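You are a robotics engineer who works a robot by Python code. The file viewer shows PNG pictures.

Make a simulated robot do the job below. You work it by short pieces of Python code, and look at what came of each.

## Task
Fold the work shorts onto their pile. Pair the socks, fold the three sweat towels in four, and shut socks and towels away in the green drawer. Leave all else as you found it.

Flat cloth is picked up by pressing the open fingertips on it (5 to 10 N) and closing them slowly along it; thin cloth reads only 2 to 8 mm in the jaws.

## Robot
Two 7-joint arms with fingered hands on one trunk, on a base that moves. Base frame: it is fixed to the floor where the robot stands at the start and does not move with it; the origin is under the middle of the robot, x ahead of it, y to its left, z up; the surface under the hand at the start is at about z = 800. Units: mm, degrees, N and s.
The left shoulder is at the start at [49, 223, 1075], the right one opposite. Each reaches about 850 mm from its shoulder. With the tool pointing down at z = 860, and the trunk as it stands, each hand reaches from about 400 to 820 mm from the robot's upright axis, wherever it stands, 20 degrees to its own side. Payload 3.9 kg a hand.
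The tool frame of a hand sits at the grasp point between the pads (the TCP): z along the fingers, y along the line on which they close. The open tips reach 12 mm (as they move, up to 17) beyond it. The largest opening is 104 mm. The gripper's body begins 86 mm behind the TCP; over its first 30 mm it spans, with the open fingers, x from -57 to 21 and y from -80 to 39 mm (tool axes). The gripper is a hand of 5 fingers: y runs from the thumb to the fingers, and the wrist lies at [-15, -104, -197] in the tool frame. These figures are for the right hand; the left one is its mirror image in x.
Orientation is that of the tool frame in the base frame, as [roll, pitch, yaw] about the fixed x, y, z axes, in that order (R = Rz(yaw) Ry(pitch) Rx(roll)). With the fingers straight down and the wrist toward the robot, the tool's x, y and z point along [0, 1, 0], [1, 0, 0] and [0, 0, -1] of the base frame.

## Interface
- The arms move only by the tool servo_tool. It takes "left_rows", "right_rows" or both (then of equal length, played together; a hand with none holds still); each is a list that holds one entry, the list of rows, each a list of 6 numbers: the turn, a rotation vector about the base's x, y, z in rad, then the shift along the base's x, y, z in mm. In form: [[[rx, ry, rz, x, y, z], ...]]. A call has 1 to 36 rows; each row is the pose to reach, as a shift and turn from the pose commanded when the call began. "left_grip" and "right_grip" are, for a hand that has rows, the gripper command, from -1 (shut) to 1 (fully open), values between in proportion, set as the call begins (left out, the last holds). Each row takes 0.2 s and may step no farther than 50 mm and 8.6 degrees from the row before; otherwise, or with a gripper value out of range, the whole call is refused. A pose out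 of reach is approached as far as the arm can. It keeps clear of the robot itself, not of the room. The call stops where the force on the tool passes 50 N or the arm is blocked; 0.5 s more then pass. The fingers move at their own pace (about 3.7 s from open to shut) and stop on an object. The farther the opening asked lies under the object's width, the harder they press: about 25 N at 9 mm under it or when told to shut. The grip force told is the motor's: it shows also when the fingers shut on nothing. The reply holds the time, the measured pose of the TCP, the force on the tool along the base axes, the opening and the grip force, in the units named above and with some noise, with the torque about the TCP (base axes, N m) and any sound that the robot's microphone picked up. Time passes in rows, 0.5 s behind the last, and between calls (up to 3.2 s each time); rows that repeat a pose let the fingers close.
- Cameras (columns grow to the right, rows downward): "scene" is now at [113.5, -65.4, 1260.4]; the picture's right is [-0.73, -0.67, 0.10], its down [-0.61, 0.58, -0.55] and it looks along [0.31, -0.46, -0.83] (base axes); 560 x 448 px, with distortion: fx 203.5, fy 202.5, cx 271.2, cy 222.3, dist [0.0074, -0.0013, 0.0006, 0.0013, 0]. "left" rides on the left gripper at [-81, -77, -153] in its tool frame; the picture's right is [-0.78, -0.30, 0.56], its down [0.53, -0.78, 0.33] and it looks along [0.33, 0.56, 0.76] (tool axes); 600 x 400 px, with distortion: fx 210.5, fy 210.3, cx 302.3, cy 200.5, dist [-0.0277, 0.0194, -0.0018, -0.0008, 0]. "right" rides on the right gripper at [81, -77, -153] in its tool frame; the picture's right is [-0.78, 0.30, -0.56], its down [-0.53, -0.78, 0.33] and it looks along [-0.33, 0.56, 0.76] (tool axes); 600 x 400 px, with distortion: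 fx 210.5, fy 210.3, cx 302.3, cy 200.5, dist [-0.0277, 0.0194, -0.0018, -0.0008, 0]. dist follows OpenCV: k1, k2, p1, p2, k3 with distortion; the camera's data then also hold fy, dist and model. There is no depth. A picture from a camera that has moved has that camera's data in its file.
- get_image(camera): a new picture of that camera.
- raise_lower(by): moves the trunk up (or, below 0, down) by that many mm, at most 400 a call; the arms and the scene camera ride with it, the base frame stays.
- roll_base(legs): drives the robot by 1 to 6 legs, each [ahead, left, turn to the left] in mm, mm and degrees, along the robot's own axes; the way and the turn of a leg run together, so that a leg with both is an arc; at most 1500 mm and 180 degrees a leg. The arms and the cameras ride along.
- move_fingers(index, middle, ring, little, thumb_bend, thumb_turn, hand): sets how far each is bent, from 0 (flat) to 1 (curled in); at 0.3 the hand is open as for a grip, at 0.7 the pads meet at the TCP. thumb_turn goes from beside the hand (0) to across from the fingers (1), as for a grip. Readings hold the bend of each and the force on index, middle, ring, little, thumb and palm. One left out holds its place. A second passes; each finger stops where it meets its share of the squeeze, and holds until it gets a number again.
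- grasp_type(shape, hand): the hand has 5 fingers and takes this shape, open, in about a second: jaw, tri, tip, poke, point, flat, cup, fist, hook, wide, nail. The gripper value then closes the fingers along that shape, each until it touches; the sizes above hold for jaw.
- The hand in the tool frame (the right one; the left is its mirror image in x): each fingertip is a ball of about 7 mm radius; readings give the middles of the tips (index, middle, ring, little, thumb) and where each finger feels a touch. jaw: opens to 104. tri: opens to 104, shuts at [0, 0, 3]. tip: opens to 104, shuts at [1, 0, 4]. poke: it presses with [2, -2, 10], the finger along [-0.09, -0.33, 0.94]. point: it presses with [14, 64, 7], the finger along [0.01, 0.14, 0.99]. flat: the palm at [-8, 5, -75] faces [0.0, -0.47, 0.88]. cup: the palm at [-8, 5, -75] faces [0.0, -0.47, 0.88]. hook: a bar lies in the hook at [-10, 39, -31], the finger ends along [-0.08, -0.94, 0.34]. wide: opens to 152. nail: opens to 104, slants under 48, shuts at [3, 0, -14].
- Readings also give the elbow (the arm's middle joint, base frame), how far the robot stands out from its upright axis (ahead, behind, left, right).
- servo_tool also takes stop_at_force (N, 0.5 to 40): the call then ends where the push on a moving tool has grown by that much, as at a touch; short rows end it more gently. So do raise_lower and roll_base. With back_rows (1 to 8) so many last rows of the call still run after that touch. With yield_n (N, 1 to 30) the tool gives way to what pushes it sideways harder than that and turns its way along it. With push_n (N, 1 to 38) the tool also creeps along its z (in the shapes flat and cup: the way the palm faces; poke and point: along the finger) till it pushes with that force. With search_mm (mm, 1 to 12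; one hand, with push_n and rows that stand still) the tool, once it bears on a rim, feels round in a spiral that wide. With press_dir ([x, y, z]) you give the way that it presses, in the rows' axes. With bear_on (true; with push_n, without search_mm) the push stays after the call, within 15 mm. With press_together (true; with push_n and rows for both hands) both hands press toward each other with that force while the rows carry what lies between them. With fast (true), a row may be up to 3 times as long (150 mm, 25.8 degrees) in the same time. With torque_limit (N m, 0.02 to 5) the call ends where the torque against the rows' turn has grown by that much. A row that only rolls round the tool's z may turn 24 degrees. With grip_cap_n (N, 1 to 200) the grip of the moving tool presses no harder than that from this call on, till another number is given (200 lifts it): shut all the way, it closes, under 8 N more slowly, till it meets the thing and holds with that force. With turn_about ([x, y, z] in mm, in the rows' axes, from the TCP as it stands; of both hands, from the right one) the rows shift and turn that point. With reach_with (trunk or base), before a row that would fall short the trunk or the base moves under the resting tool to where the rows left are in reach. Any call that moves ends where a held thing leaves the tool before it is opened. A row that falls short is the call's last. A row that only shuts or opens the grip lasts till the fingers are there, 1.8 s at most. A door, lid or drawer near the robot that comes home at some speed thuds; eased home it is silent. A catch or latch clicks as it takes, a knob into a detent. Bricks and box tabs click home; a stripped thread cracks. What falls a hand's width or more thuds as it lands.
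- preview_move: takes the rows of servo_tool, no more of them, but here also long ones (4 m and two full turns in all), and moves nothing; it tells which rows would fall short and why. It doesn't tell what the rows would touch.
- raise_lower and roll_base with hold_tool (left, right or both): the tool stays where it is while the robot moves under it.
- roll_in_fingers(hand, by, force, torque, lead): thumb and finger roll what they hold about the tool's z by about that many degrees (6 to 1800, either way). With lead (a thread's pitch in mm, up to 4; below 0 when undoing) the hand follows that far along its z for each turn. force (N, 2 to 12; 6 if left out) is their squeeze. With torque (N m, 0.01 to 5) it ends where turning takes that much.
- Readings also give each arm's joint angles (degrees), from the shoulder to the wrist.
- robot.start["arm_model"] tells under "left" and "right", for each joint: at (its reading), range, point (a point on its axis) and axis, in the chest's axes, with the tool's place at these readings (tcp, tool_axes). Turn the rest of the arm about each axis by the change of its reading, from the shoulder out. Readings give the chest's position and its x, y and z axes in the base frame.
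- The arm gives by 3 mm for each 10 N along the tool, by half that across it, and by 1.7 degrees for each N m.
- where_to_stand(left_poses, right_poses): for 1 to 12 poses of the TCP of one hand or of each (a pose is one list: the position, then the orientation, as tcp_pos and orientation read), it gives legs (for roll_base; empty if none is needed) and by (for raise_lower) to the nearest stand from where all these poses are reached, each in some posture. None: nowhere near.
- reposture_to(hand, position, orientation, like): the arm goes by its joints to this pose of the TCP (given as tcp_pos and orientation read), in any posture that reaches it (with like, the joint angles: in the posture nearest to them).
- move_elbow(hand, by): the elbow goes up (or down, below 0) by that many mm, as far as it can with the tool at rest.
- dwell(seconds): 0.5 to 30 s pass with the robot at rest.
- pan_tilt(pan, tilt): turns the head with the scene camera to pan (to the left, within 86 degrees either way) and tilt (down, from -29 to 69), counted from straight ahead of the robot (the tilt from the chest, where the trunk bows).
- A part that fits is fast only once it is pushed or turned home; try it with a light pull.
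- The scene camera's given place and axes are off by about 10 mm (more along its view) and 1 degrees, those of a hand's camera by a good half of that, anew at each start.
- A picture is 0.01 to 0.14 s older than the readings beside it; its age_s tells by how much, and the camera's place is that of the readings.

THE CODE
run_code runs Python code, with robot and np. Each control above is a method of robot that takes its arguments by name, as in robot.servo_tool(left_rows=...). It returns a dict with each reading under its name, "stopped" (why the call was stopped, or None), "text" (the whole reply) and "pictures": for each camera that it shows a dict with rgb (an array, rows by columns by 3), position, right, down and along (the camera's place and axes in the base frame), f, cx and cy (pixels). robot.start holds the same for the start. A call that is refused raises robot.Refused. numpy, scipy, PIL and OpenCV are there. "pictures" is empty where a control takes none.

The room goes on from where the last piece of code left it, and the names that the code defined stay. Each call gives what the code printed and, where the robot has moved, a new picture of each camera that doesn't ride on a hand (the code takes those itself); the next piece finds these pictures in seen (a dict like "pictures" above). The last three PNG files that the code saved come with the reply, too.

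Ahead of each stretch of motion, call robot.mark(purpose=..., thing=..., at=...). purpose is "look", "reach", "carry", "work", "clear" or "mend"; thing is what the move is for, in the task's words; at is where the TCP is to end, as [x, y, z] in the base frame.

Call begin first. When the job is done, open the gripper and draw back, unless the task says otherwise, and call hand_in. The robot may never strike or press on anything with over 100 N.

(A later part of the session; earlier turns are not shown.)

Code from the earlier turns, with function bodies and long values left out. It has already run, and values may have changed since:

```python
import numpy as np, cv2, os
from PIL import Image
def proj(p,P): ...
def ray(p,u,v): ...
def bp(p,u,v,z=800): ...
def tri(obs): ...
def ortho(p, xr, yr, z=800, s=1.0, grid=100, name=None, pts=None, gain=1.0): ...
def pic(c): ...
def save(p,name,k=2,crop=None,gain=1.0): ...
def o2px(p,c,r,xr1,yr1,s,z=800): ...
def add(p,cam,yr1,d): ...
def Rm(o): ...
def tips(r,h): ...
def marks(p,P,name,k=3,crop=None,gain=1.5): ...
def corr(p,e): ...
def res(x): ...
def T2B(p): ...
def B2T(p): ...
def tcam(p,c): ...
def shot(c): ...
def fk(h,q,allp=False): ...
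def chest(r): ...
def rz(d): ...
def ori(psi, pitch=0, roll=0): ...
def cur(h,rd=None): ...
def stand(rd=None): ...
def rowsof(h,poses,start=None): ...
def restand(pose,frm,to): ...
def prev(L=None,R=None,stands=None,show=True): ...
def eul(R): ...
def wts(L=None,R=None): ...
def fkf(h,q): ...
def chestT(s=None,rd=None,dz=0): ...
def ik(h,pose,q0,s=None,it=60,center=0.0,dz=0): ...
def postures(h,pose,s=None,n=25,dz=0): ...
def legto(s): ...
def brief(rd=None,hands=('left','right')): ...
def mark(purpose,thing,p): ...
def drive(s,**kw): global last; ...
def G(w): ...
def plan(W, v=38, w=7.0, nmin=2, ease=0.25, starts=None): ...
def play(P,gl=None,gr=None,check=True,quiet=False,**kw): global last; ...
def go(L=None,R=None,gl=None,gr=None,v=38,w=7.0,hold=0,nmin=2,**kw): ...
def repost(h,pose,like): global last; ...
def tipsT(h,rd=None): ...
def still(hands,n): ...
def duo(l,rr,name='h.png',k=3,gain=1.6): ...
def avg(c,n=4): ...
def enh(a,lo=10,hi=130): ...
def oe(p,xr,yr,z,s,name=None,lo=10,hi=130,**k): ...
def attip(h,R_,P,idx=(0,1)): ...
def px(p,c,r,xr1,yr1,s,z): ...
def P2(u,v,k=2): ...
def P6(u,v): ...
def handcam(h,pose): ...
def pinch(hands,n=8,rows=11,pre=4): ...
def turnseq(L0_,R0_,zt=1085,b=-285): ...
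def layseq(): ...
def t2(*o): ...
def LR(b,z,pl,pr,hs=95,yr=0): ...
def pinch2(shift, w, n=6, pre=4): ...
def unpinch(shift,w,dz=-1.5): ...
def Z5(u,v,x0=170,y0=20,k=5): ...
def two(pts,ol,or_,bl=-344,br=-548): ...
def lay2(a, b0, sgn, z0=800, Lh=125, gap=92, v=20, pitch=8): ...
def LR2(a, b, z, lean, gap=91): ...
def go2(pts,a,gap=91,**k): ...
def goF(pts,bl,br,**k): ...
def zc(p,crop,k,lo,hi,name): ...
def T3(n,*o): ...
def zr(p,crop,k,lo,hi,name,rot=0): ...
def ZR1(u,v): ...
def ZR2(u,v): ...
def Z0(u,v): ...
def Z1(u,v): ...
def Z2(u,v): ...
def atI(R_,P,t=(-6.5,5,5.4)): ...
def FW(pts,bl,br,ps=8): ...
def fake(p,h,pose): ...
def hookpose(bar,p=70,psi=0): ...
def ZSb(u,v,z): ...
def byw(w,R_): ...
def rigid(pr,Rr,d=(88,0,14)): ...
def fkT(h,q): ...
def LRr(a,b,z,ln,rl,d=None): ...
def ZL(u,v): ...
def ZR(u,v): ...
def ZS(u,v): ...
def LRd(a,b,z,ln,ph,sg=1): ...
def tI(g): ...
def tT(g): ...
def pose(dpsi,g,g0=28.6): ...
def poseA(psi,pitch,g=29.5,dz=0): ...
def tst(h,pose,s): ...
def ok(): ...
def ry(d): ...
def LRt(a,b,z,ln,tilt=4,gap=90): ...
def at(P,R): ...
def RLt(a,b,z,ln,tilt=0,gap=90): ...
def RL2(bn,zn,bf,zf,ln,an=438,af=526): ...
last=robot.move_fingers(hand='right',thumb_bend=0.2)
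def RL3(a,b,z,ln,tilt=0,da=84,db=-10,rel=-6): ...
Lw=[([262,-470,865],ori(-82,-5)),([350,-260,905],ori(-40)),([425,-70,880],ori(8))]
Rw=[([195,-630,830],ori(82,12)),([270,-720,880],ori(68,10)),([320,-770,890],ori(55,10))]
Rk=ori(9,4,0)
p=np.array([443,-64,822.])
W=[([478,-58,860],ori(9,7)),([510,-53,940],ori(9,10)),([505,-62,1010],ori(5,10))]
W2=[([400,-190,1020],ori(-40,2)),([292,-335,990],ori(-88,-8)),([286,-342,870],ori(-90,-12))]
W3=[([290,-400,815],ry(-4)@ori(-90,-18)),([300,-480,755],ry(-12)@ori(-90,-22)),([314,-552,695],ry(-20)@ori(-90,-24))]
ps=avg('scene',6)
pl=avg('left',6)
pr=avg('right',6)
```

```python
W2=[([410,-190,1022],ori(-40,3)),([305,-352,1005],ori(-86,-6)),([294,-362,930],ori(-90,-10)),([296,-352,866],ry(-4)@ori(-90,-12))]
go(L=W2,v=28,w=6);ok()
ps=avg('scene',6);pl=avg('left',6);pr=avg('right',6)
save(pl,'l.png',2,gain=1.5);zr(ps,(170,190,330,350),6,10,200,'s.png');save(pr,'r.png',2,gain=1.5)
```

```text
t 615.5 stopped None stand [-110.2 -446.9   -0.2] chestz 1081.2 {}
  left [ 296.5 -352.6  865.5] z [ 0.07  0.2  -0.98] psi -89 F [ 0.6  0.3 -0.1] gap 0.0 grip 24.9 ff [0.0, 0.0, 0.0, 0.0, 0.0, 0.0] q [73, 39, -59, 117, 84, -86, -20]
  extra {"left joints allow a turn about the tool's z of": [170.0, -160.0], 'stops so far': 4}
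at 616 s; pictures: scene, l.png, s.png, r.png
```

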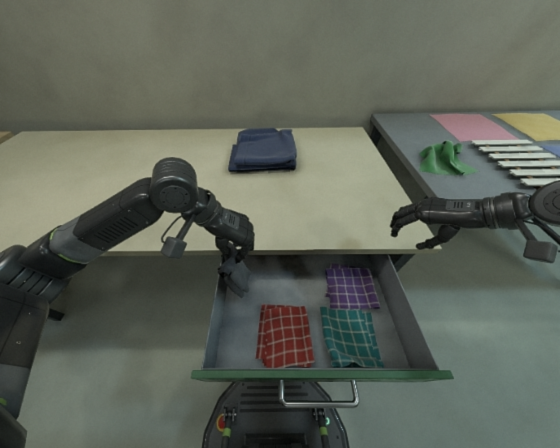

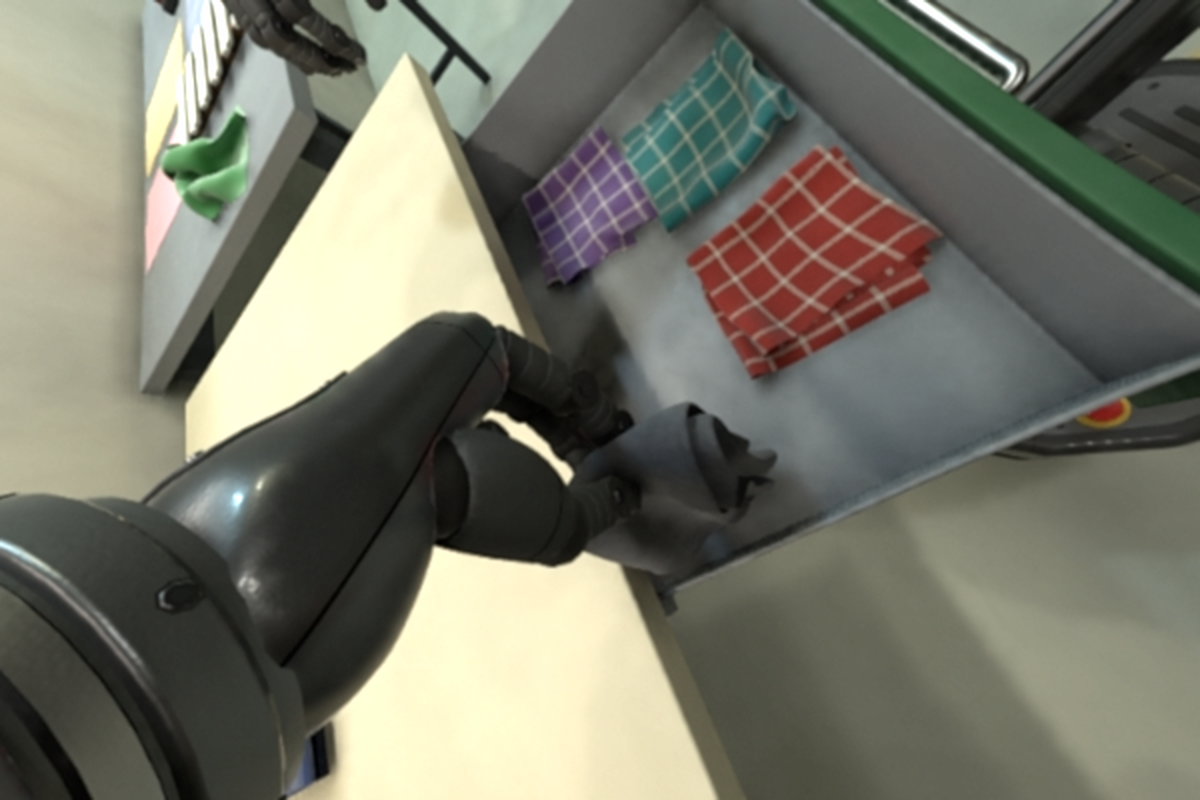

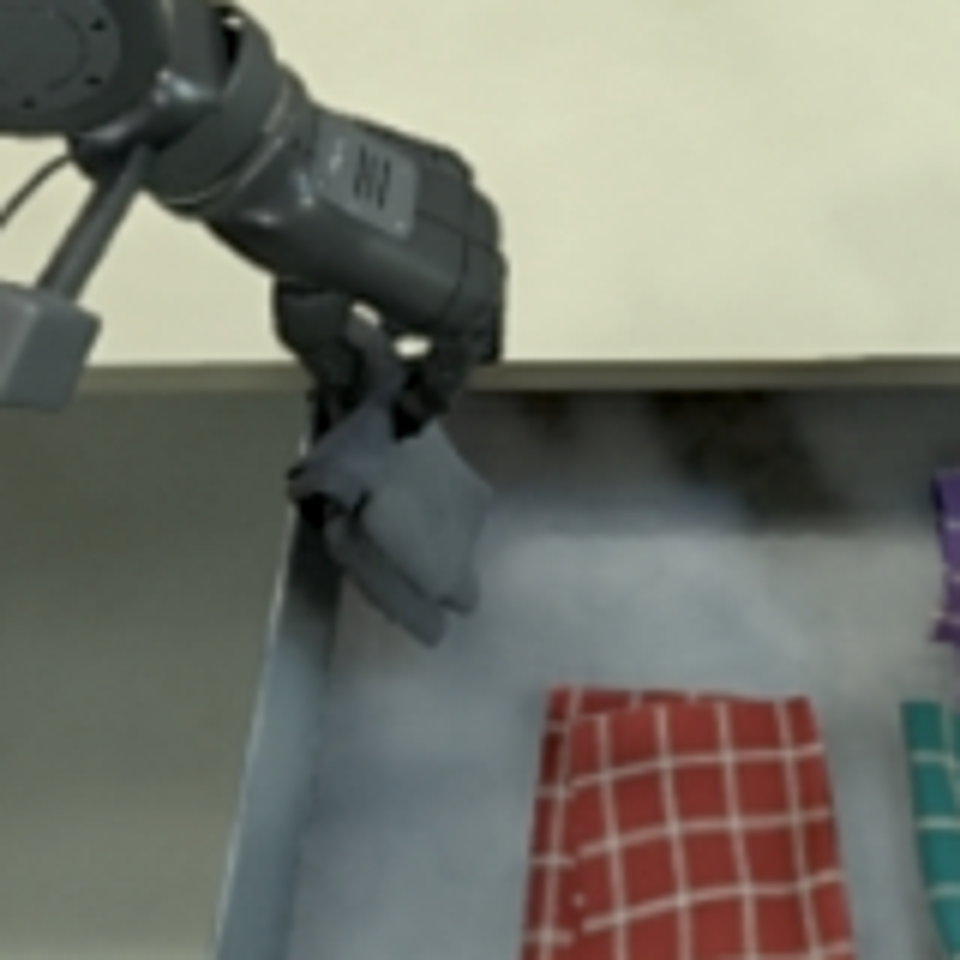

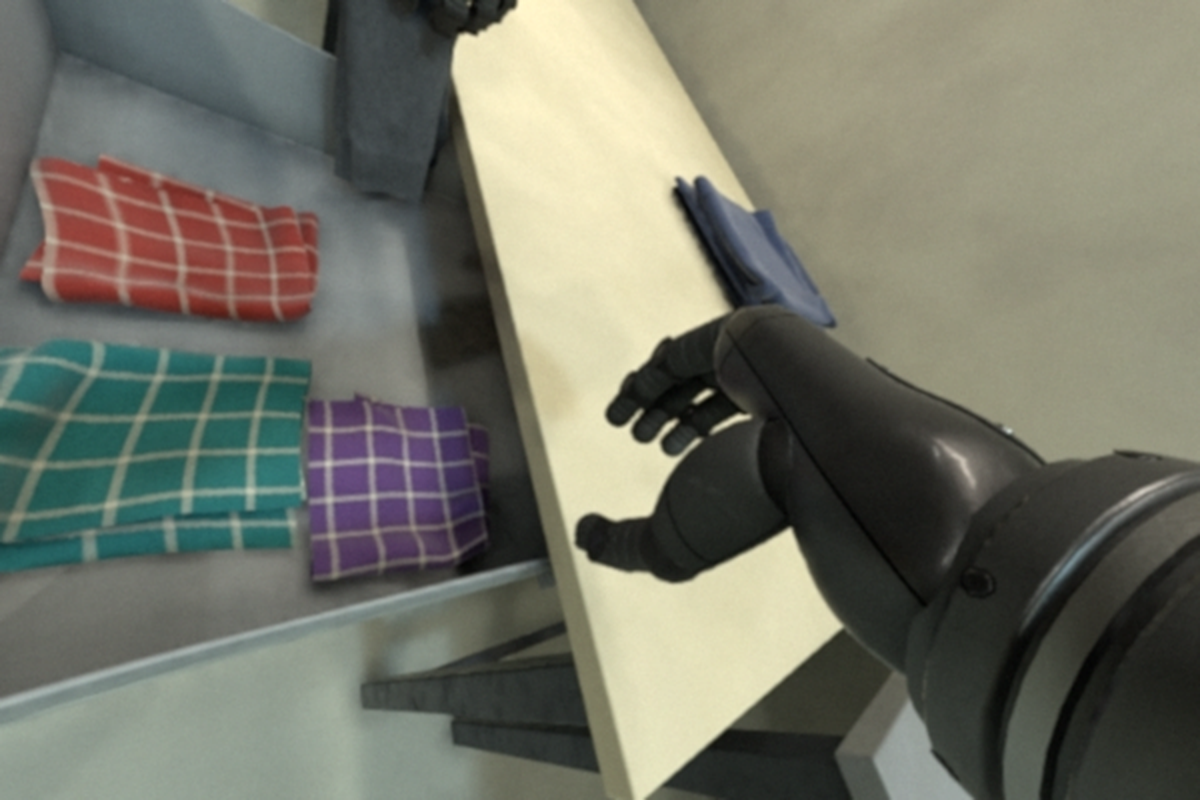

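```python
T3('near cuff',(ps,170+465/6,190+612/6),(pr,355/2,192/2))
T3('far cuff',(ps,170+490/6,190+500/6),(pr,420/2,203/2))
T3('near cuff2',(ps,170+432/6,190+645/6),(pr,337/2,176/2))
```

```text
near cuff [ 282. -368.  670.] [2.3 2.3]
far cuff [ 338. -380.  691.] [5.7 5.7]
near cuff2 [ 265. -352.  671.] [2.8 2.8]
at 616 s; pictures: none, as the robot has not moved
```

```python
def S_(a,b,z,ln,t): return ([a,b,z],ry(-t)@ori(-90,-ln))
W=[S_(296,-330,860,13,5),S_(296,-346,840,15,7),S_(294,-396,813,18,11),S_(291,-452,778,21,15),S_(295,-502,738,23,19),S_(304,-534,704,24,22),S_(307,-545,689,24,23)]
go(L=W,v=22,w=5);ok()
ps=avg('scene',6);pl=avg('left',6);pr=avg('right',6)
save(pl,'l.png',2,gain=1.7);save(pr,'r.png',2,gain=1.7)
a=ortho(ps,(180,420),(-660,-280),z=662,s=2.4,grid=50,gain=2)
b=ortho(pl,(180,420),(-660,-280),z=662,s=2.4,grid=50,gain=2)
Image.fromarray(np.hstack([a,b])).save('o.png')
```

```text
t 619.6 stopped None stand [-110.2 -446.9   -0.2] chestz 1082.0 {}
  left [ 306.  -544.8  689.3] z [ 0.35  0.41 -0.84] psi -80 F [1.6 0.7 0.2] gap 0.0 grip 24.8 ff [0.1, 0.1, 0.1, 0.0, 0.0, 0.0] q [64, 3, -87, 94, 35, -79, -2]
  extra {"left joints allow a turn about the tool's z of": [80.0, -100.0], 'stops so far': 4}
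at 620 s; pictures: scene, l.png, r.png, o.png
```

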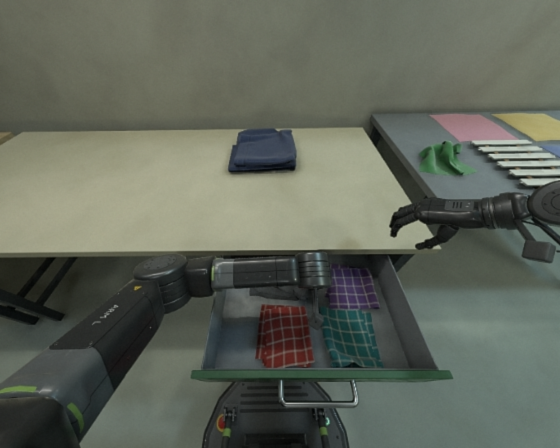

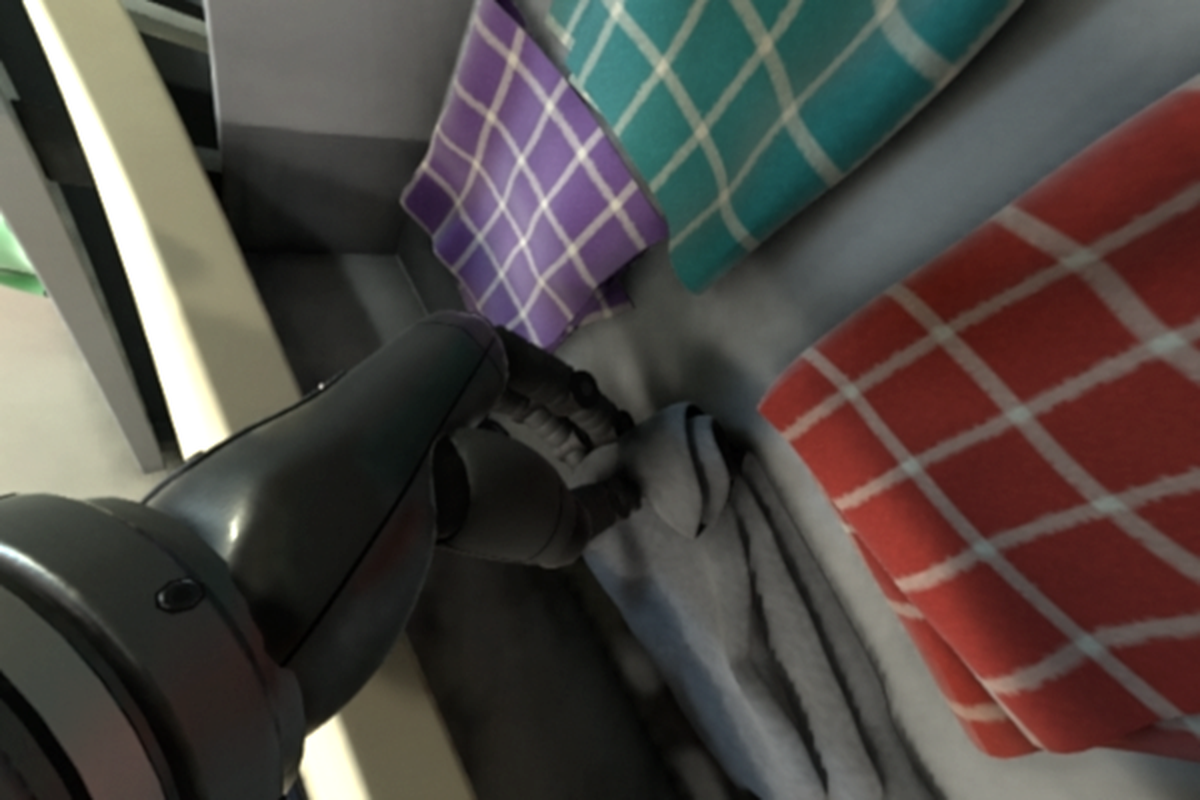

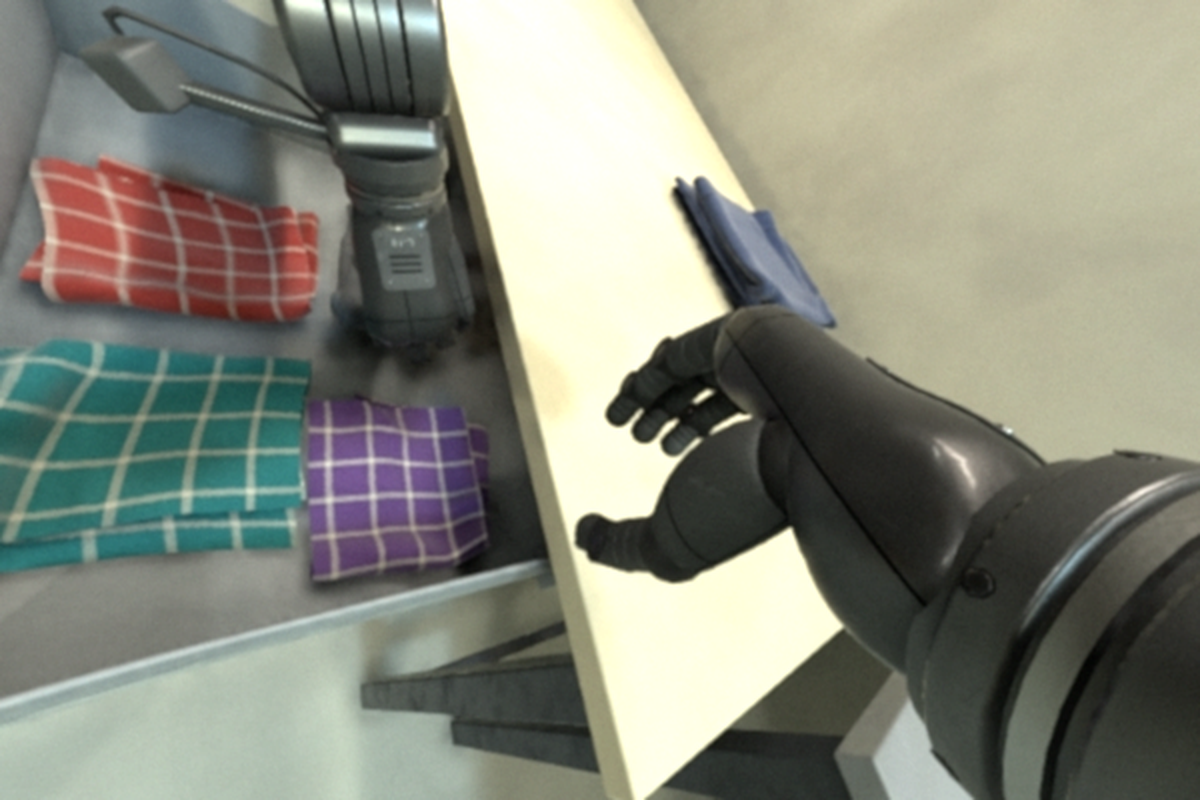

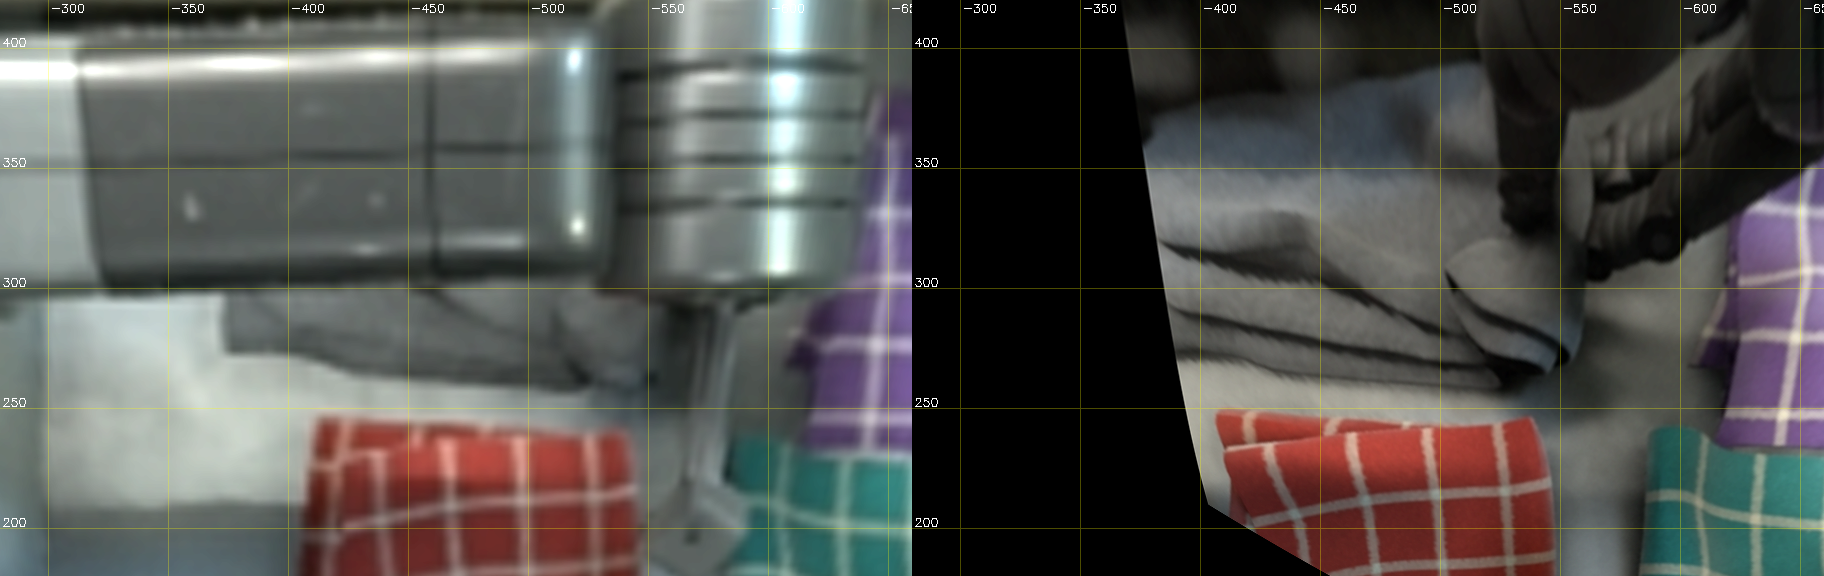

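```python
p,R_=cur('left')
mark('clear','socks',[235,-520,840])
P=[(p+[-1,-b,dz],R_) for b,dz in((2,0),(5,0),(8,0),(11,0),(13,0),(15,0),(17,2),(24,7),(31,14))]
play({'left':P},gl=G(36));ok()
go(L=[(p+[-16,-34,40],R_),([255,-560,790],ry(-14)@ori(-88,-14)),([235,-510,850],ry(-4)@ori(-75,0))],v=32);ok()
ps=avg('scene',6);pl=avg('left',8);pr=avg('right',6)
save(pl,'l.png',2,gain=1.7);save(pr,'r.png',2,gain=1.7)
a=ortho(pr,(180,420),(-660,-280),z=665,s=2.4,grid=50,gain=2)
b=ortho(pl,(180,420),(-660,-280),z=665,s=2.4,grid=50,gain=2)
Image.fromarray(np.hstack([a,b])).save('o.png')
```

```text
t 622.1 stopped None stand [-110.2 -446.9   -0.2] chestz 1082.0 {}
  left [ 305.  -575.4  703.3] z [ 0.35  0.41 -0.84] psi -80 F [ 1.7  0.8 -0.3] gap 36.5 grip 0.1 ff [0.1, 0.1, 0.0, 0.0, 0.1, 0.0] q [66, -3, -86, 89, 36, -81, -2]
  extra {"left joints allow a turn about the tool's z of": [70.0, -90.0], 'stops so far': 4}
t 624.0 stopped None stand [-110.2 -446.9   -0.2] chestz 1081.8 {}
  left [ 235.4 -510.2  849.9] z [ 0.08 -0.   -1.  ] psi -75 F [ 0.6  0.1 -0.2] gap 36.5 grip 0.0 ff [0.0, 0.0, 0.0, 0.0, 0.1, 0.0] q [65, 20, -65, 125, 55, -81, 15]
  extra {"left joints allow a turn about the tool's z of": [200.0, -60.0], 'stops so far': 4}
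at 624 s; pictures: scene, l.png, r.png, o.png
```

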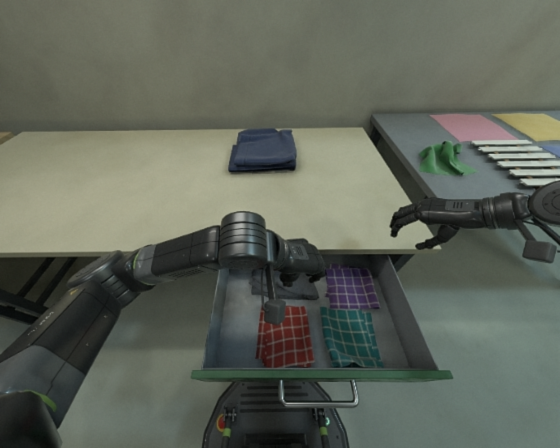

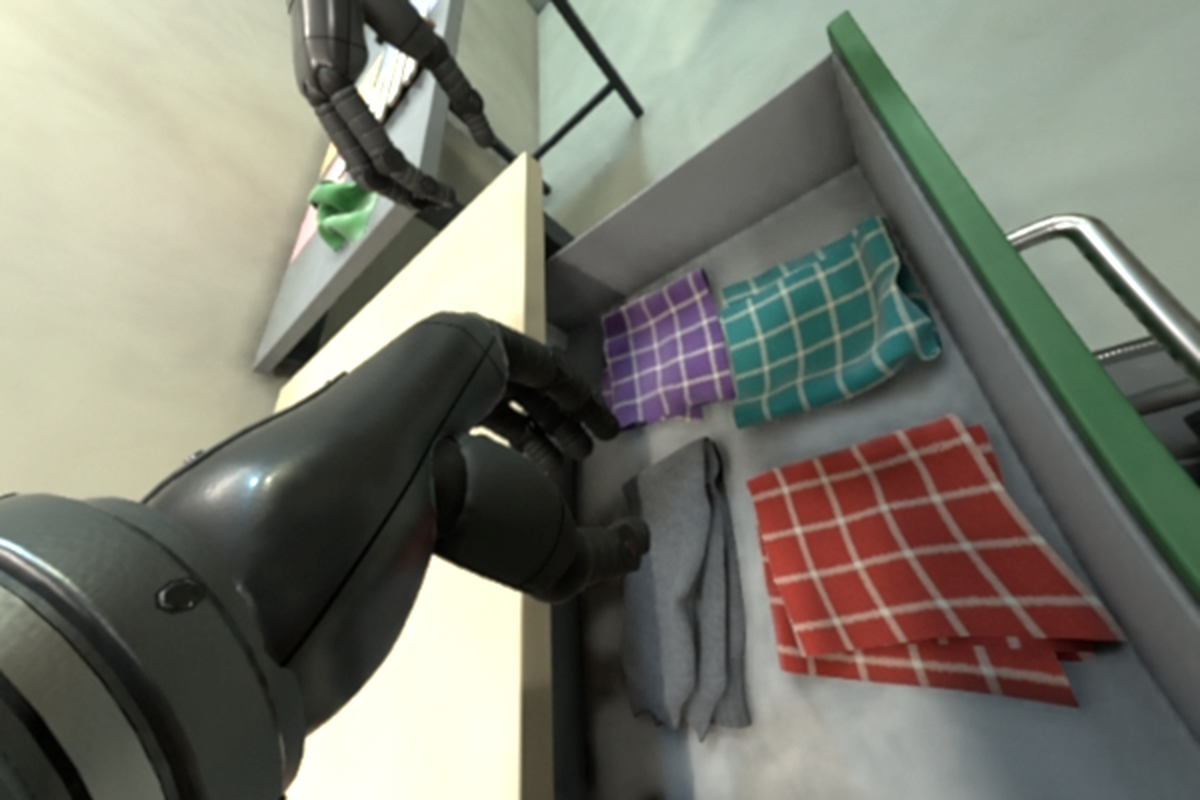

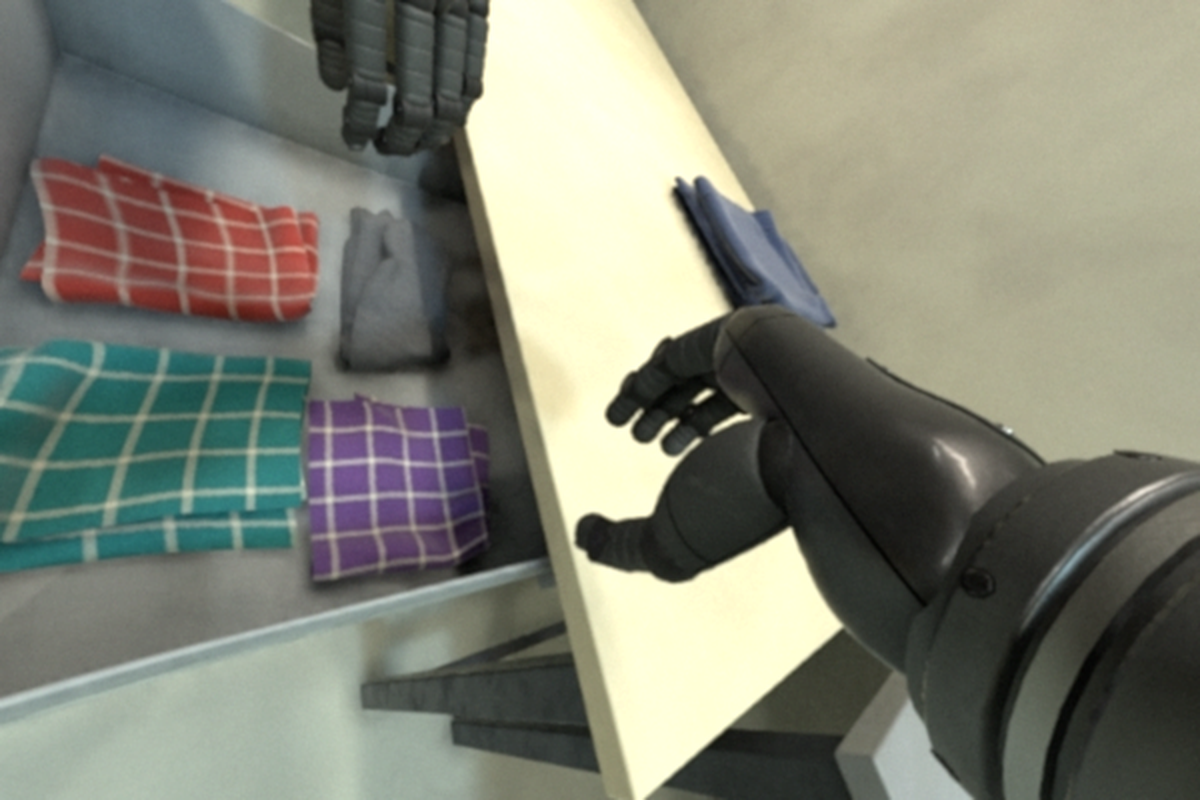

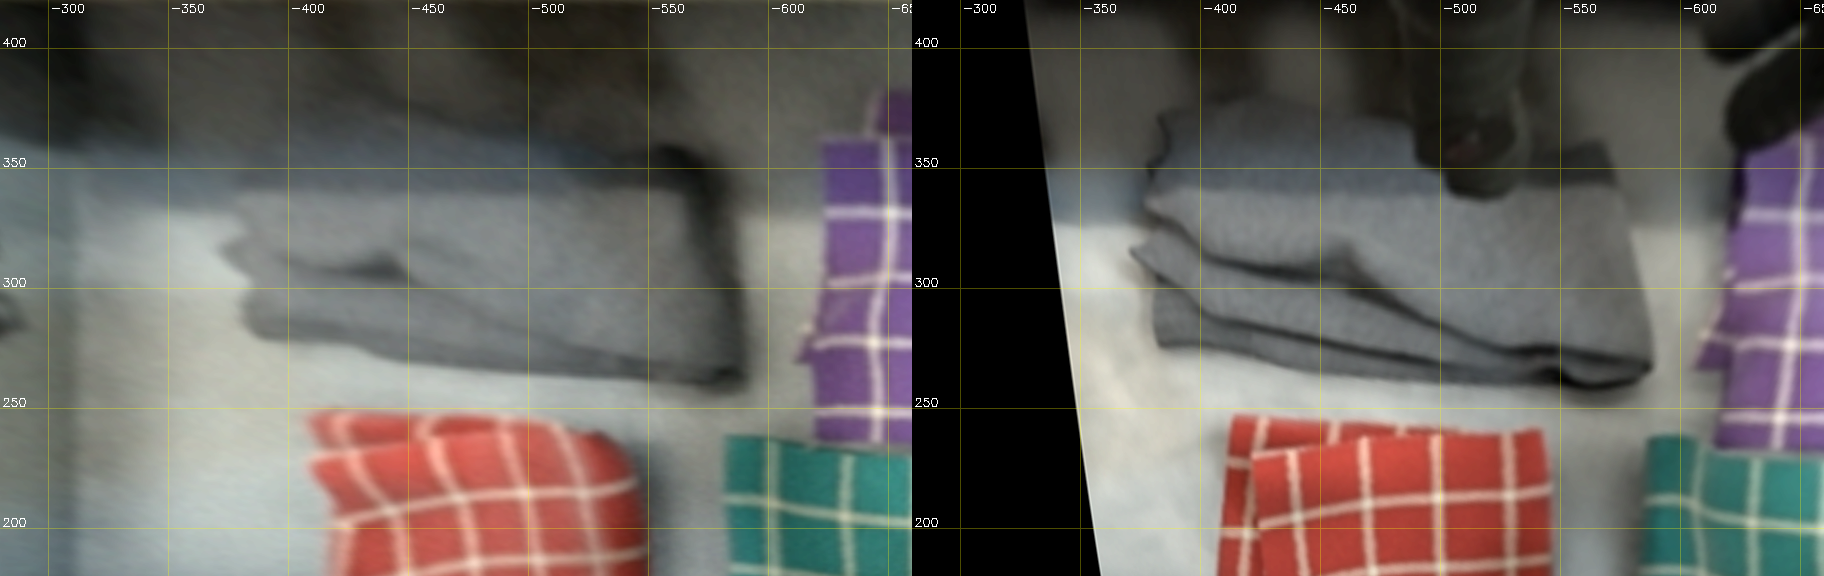

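```python
print(B2T(last['right_elbow']).round(),B2T(last['left_elbow']).round(),last['stands out'])
mark('reach','green drawer',[-30,-623,850])
drive([-375,-560,0]);ok()
ps=avg('scene',8);pl=avg('left',6);pr=avg('right',6)
save(ps,'s.png',2,gain=1.2)
a=ortho(ps,(-20,440),(-860,-240),z=769,s=1.5,grid=50,gain=1.6)
b=ortho(pl,(-20,440),(-860,-240),z=769,s=1.5,grid=50,gain=1.6)
Image.fromarray(np.hstack([a,b])).save('o.png')
Wp=[([95,-500,852],ori(-30,35)),([36,-402,812],ori(-5,58)),([30,-400,724],ori(0,62))]
prev(L=Wp+[([200,-400,724],ori(0,62)),([352,-400,724],ori(0,62))])
```

```text
[ -31. -995. 1081.] [ 207. -129.  916.] [500.0, 420.0, 380.0, 620.0]
t 626.5 stopped None stand [-377.5 -560.1    0.4] chestz 1081.9 {}
  left [ -29.  -622.7  850.3] z [ 0.08  0.   -1.  ] psi -75 F [ 0.7  0.1 -0.1] gap 36.5 grip 0.2 ff [0.0, 0.0, 0.0, 0.0, 0.0, 0.1] q [66, 19, -65, 125, 55, -81, 15]
  right [  56.4 -882.8  889.7] z [ 0.1   0.14 -0.99] psi 55 F [-0.7  0.3  0.4] gap 43.2 grip 0.2 ff [0.1, 0.0, 0.1, 0.1, 0.1, 0.0] q [123, 88, -118, 112, -60, 49, 137]
  extra {'stops so far': 4}
every row is in reach
left fingertips at the last pose, as now bent (base frame): [[279.0, -471.0, 744.0], [283.0, -454.0, 744.0], [282.0, -438.0, 746.0], [276.0, -421.0, 754.0], [256.0, -460.0, 699.0]]
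at 626 s; pictures: scene, s.png, o.png
```

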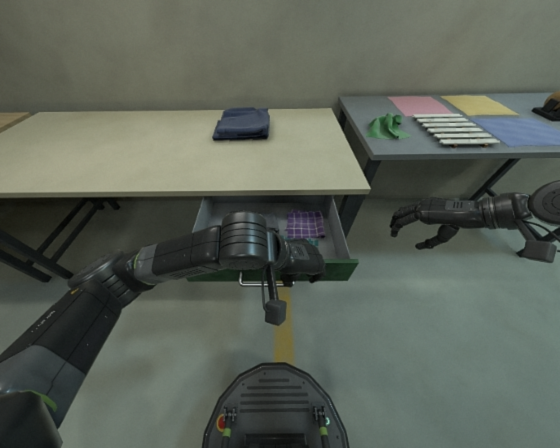

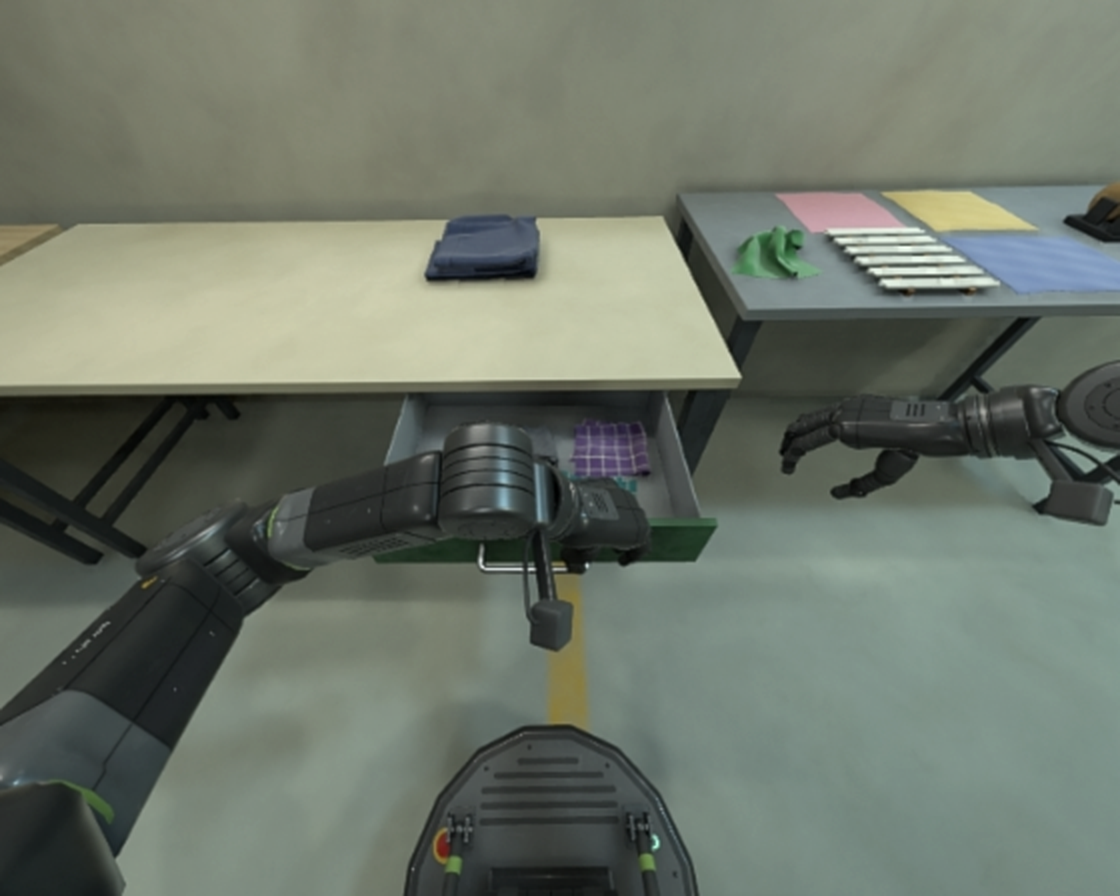

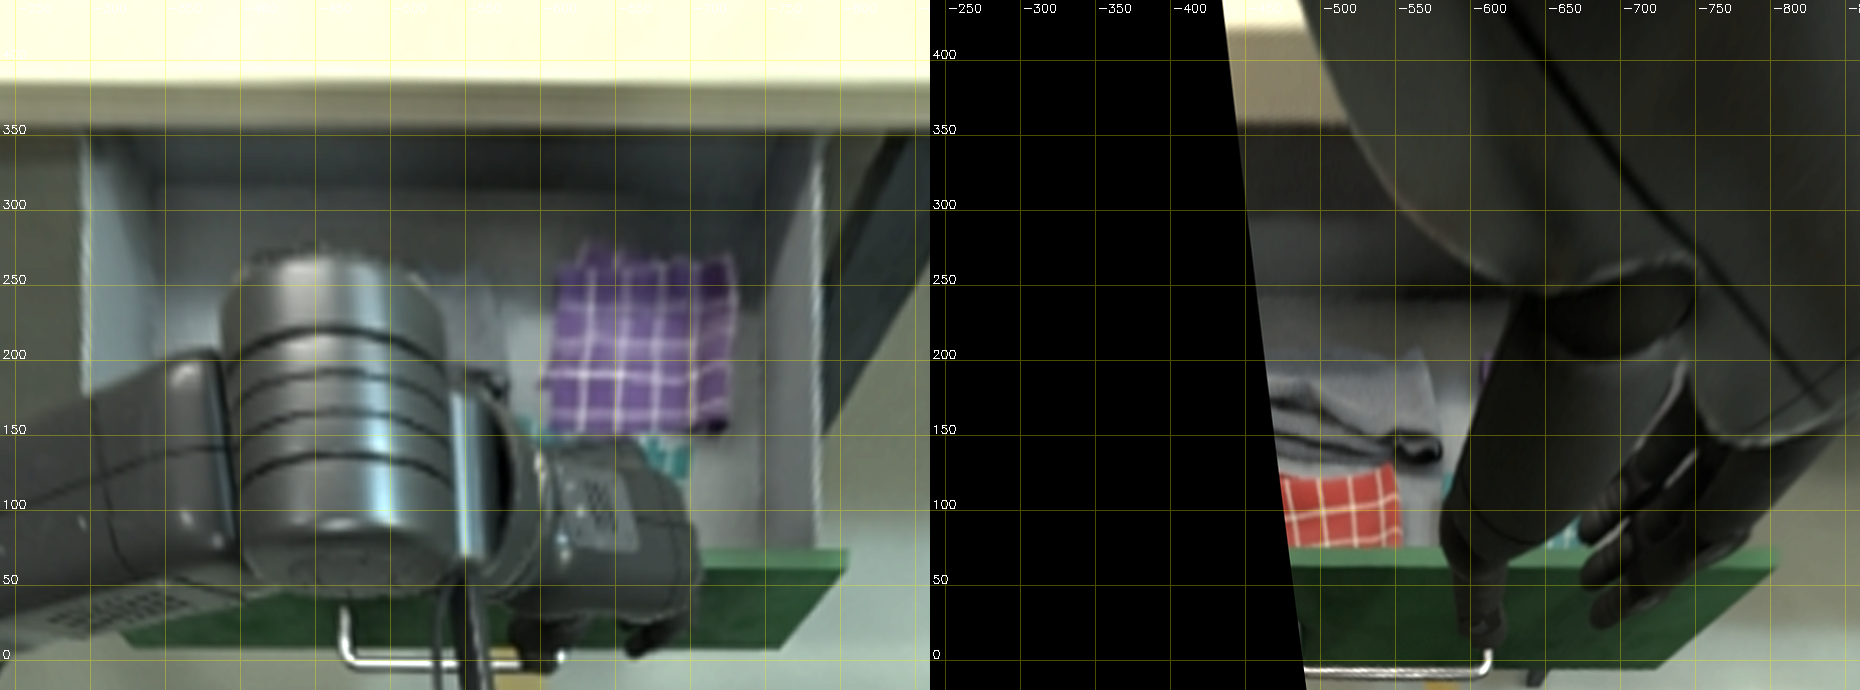

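```python
mark('reach','green drawer',[48,-400,724])
go(L=Wp,gl=G(3),v=36,w=8);ok()
Rp=ori(0,62)
p,_=cur('left')
play({'left':[(p+[d,0,0],Rp) for d in (5,10,15,20,25,30)]},stop_at_force=5,check=False)
print(B2T(last['left_elbow']).round())
pl=avg('left',4);save(pl,'l.png',2,gain=1.5)
```

```text
t 630.7 stopped None stand [-377.6 -560.1    0.4] chestz 1081.8 {}
  left [  30.7 -399.4  723.8] z [ 0.89  0.   -0.46] psi 0 F [ 3.6  0.8 -0.1] gap 3.8 grip 0.1 ff [0.1, 0.1, 0.0, 0.0, 0.0, 0.1] q [-18, 20, -26, 113, -115, -36, 119]
  extra {"left joints allow a turn about the tool's z of": [270.0, -40.0], 'stops so far': 4}
t 632.4 stopped stopped in row 6 (left hand): the force on the tool changed by as much as was asked; the commanded pose now lies on the row's line, as far along as the tool got stand [-377.7 -560.1    0.4] chestz 1081.4 {}
  left [  48.8 -399.9  724.7] z [ 0.88 -0.   -0.47] psi 0 F [ 1.4  0.6 -0.2] gap 2.4 grip 0.1 ff [1.5, 0.8, 0.1, 0.0, 0.1, 0.1] q [-16, 18, -24, 112, -113, -33, 118]
  extra {'left_touch': [[-5.3, 9.1, 11.2], [7.1, 14.4, 9.4], None, None, None], "left joints allow a turn about the tool's z of": [270.0, -40.0], 'stops so far': 4, 'stopped in row 6 (left hand)': "the force on the tool changed by as much as was asked; the commanded pose now lies on the row's line, as far along as the tool got"}
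[-436. -242.  781.]
at 632 s; pictures: scene, l.png
```

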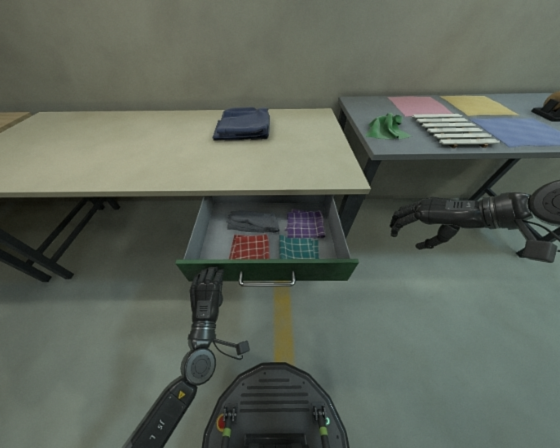

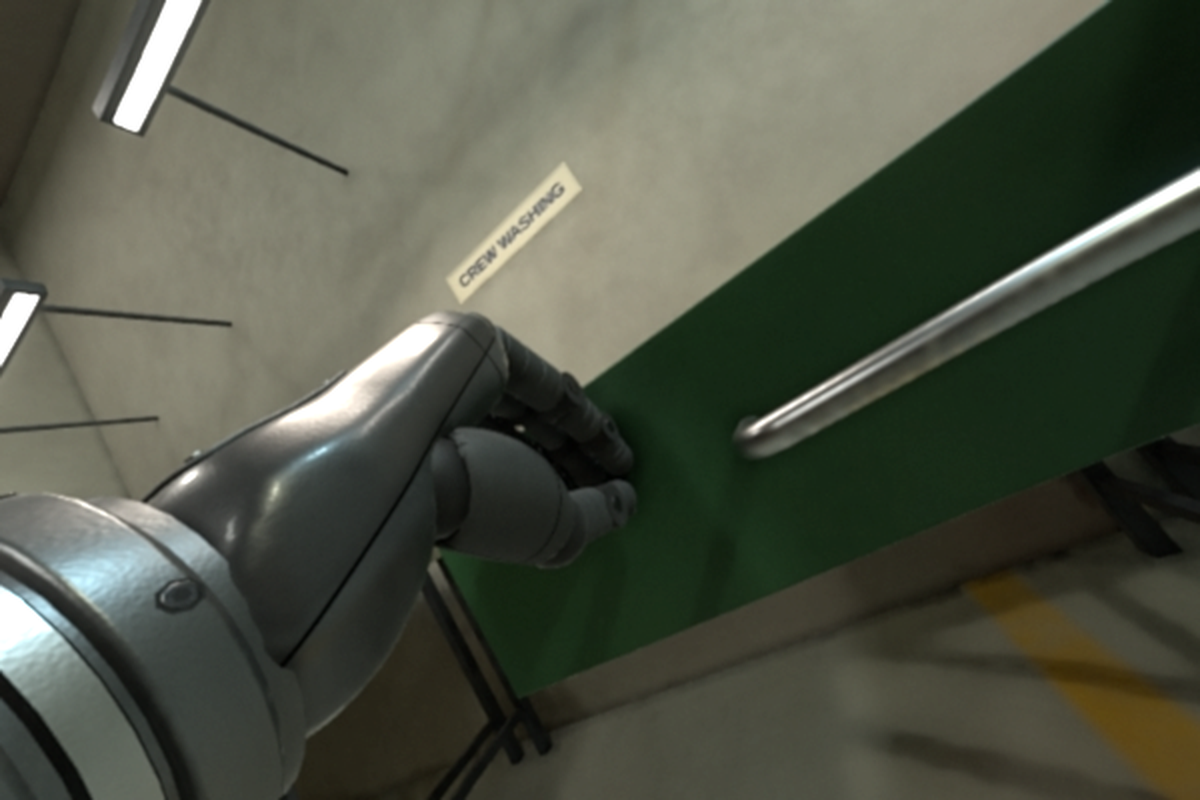

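```python
ps=avg('scene',8);zr(ps,(170,185,370,295),6,15,200,'s0.png')
p,_=cur('left');p[1:]=[-400,724]
mark('work','green drawer',[347,-400,724])
steps=np.array([3,5,8,12,17,22,24,24,24,24,24,24,22,17,12,7,4.]);d=np.cumsum(steps);print(d[-1])
play({'left':[(p+[x,0,0],Rp) for x in d]},gl=-1)
pl=avg('left',4);save(pl,'l.png',2,gain=1.5)
```

```text
273.0
t 636.1 stopped None stand [-377.7 -560.1    0.4] chestz 1081.5 {}
  left [ 316.5 -402.1  725.3] z [ 0.88 -0.   -0.47] psi 0 F [-14.9  -1.3   4.5] gap 0.0 grip 2.9 ff [14.4, 4.4, 0.7, 0.0, 0.0, 0.1] q [31, 11, -31, 65, -106, -28, 128]
  extra {'left_touch': [[-1.7, -1.5, 8.1], [11.3, 17.4, 0.9], [25.1, 7.9, 5.2], None, None], "left joints allow a turn about the tool's z of": [130.0, -70.0], 'stops so far': 4}
at 636 s; pictures: scene, s0.png, l.png
```

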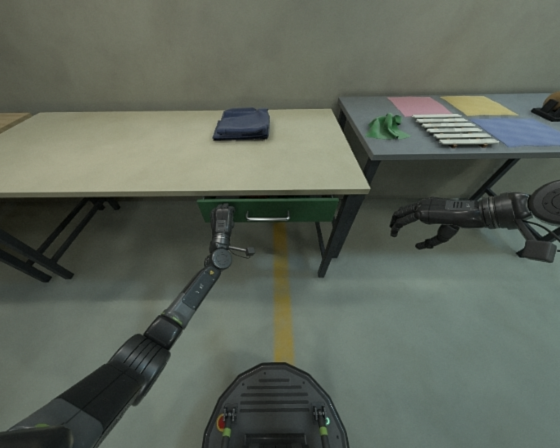

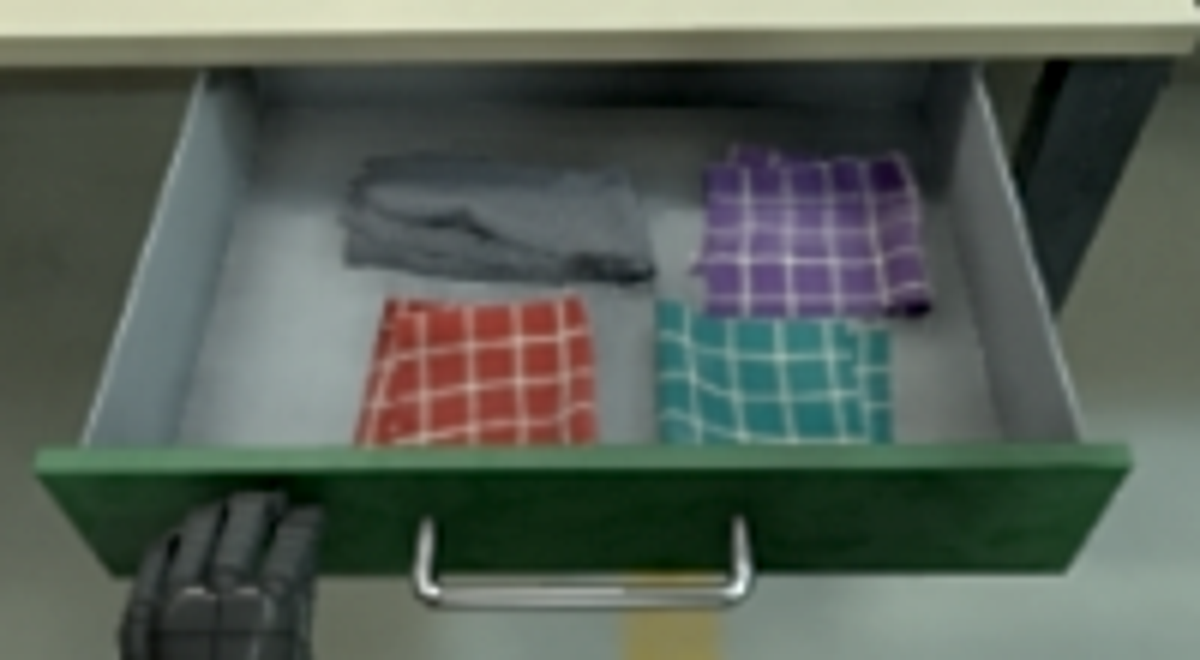

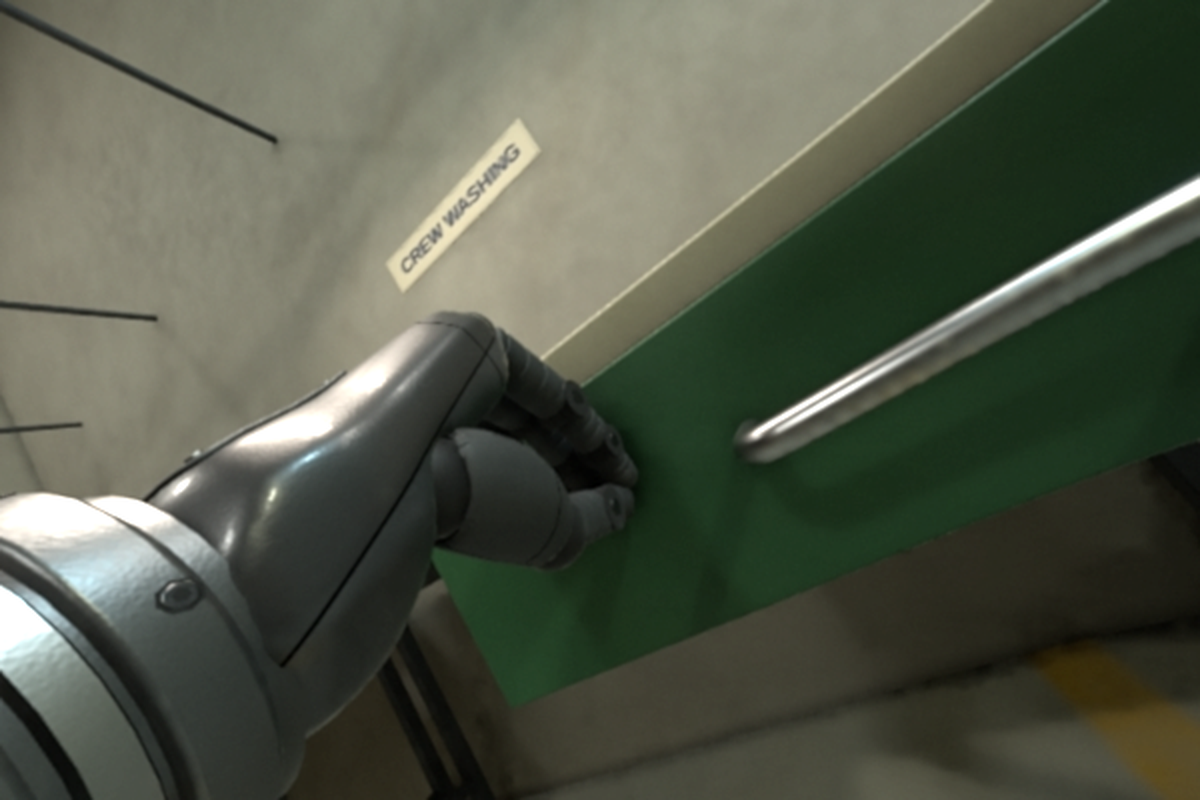

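```python
p,R_=cur('left')
play({'left':[(p+[x,0,0],R_) for x in list(np.arange(4,25,4))+list(np.arange(27,49,2.5))]},stop_at_force=13,check=False)
print(last['text'][-600:] if False else {k:v for k,v in last.items() if 'sound' in k or 'heard' in k or 'micro' in k})
pl=avg('left',6);save(pl,'l.png',2,gain=1.5)
```

```text
t 639.4 stopped stopped in row 14 (left hand): the force on the tool changed by as much as was asked; the commanded pose now lies on the row's line, as far along as the tool got stand [-377.4 -560.1    0.4] chestz 1081.5 {}
  left [ 351.6 -401.9  723.4] z [ 0.88 -0.   -0.47] psi 1 F [-9.4  0.9  1.8] gap 1.4 grip 3.4 ff [8.7, 7.3, 0.5, 0.1, 0.0, 0.1] q [39, 10, -35, 54, -109, -30, 135]
  extra {'left_touch': [[-3.0, -0.8, 7.4], [10.8, 17.0, -0.3], [24.2, 7.7, 3.6], None, None], "left joints allow a turn about the tool's z of": [120.0, -90.0], 'stops so far': 4, 'stopped in row 14 (left hand)': "the force on the tool changed by as much as was asked; the commanded pose now lies on the row's line, as far along as the tool got"}
{}
at 639 s; pictures: scene, l.png
```

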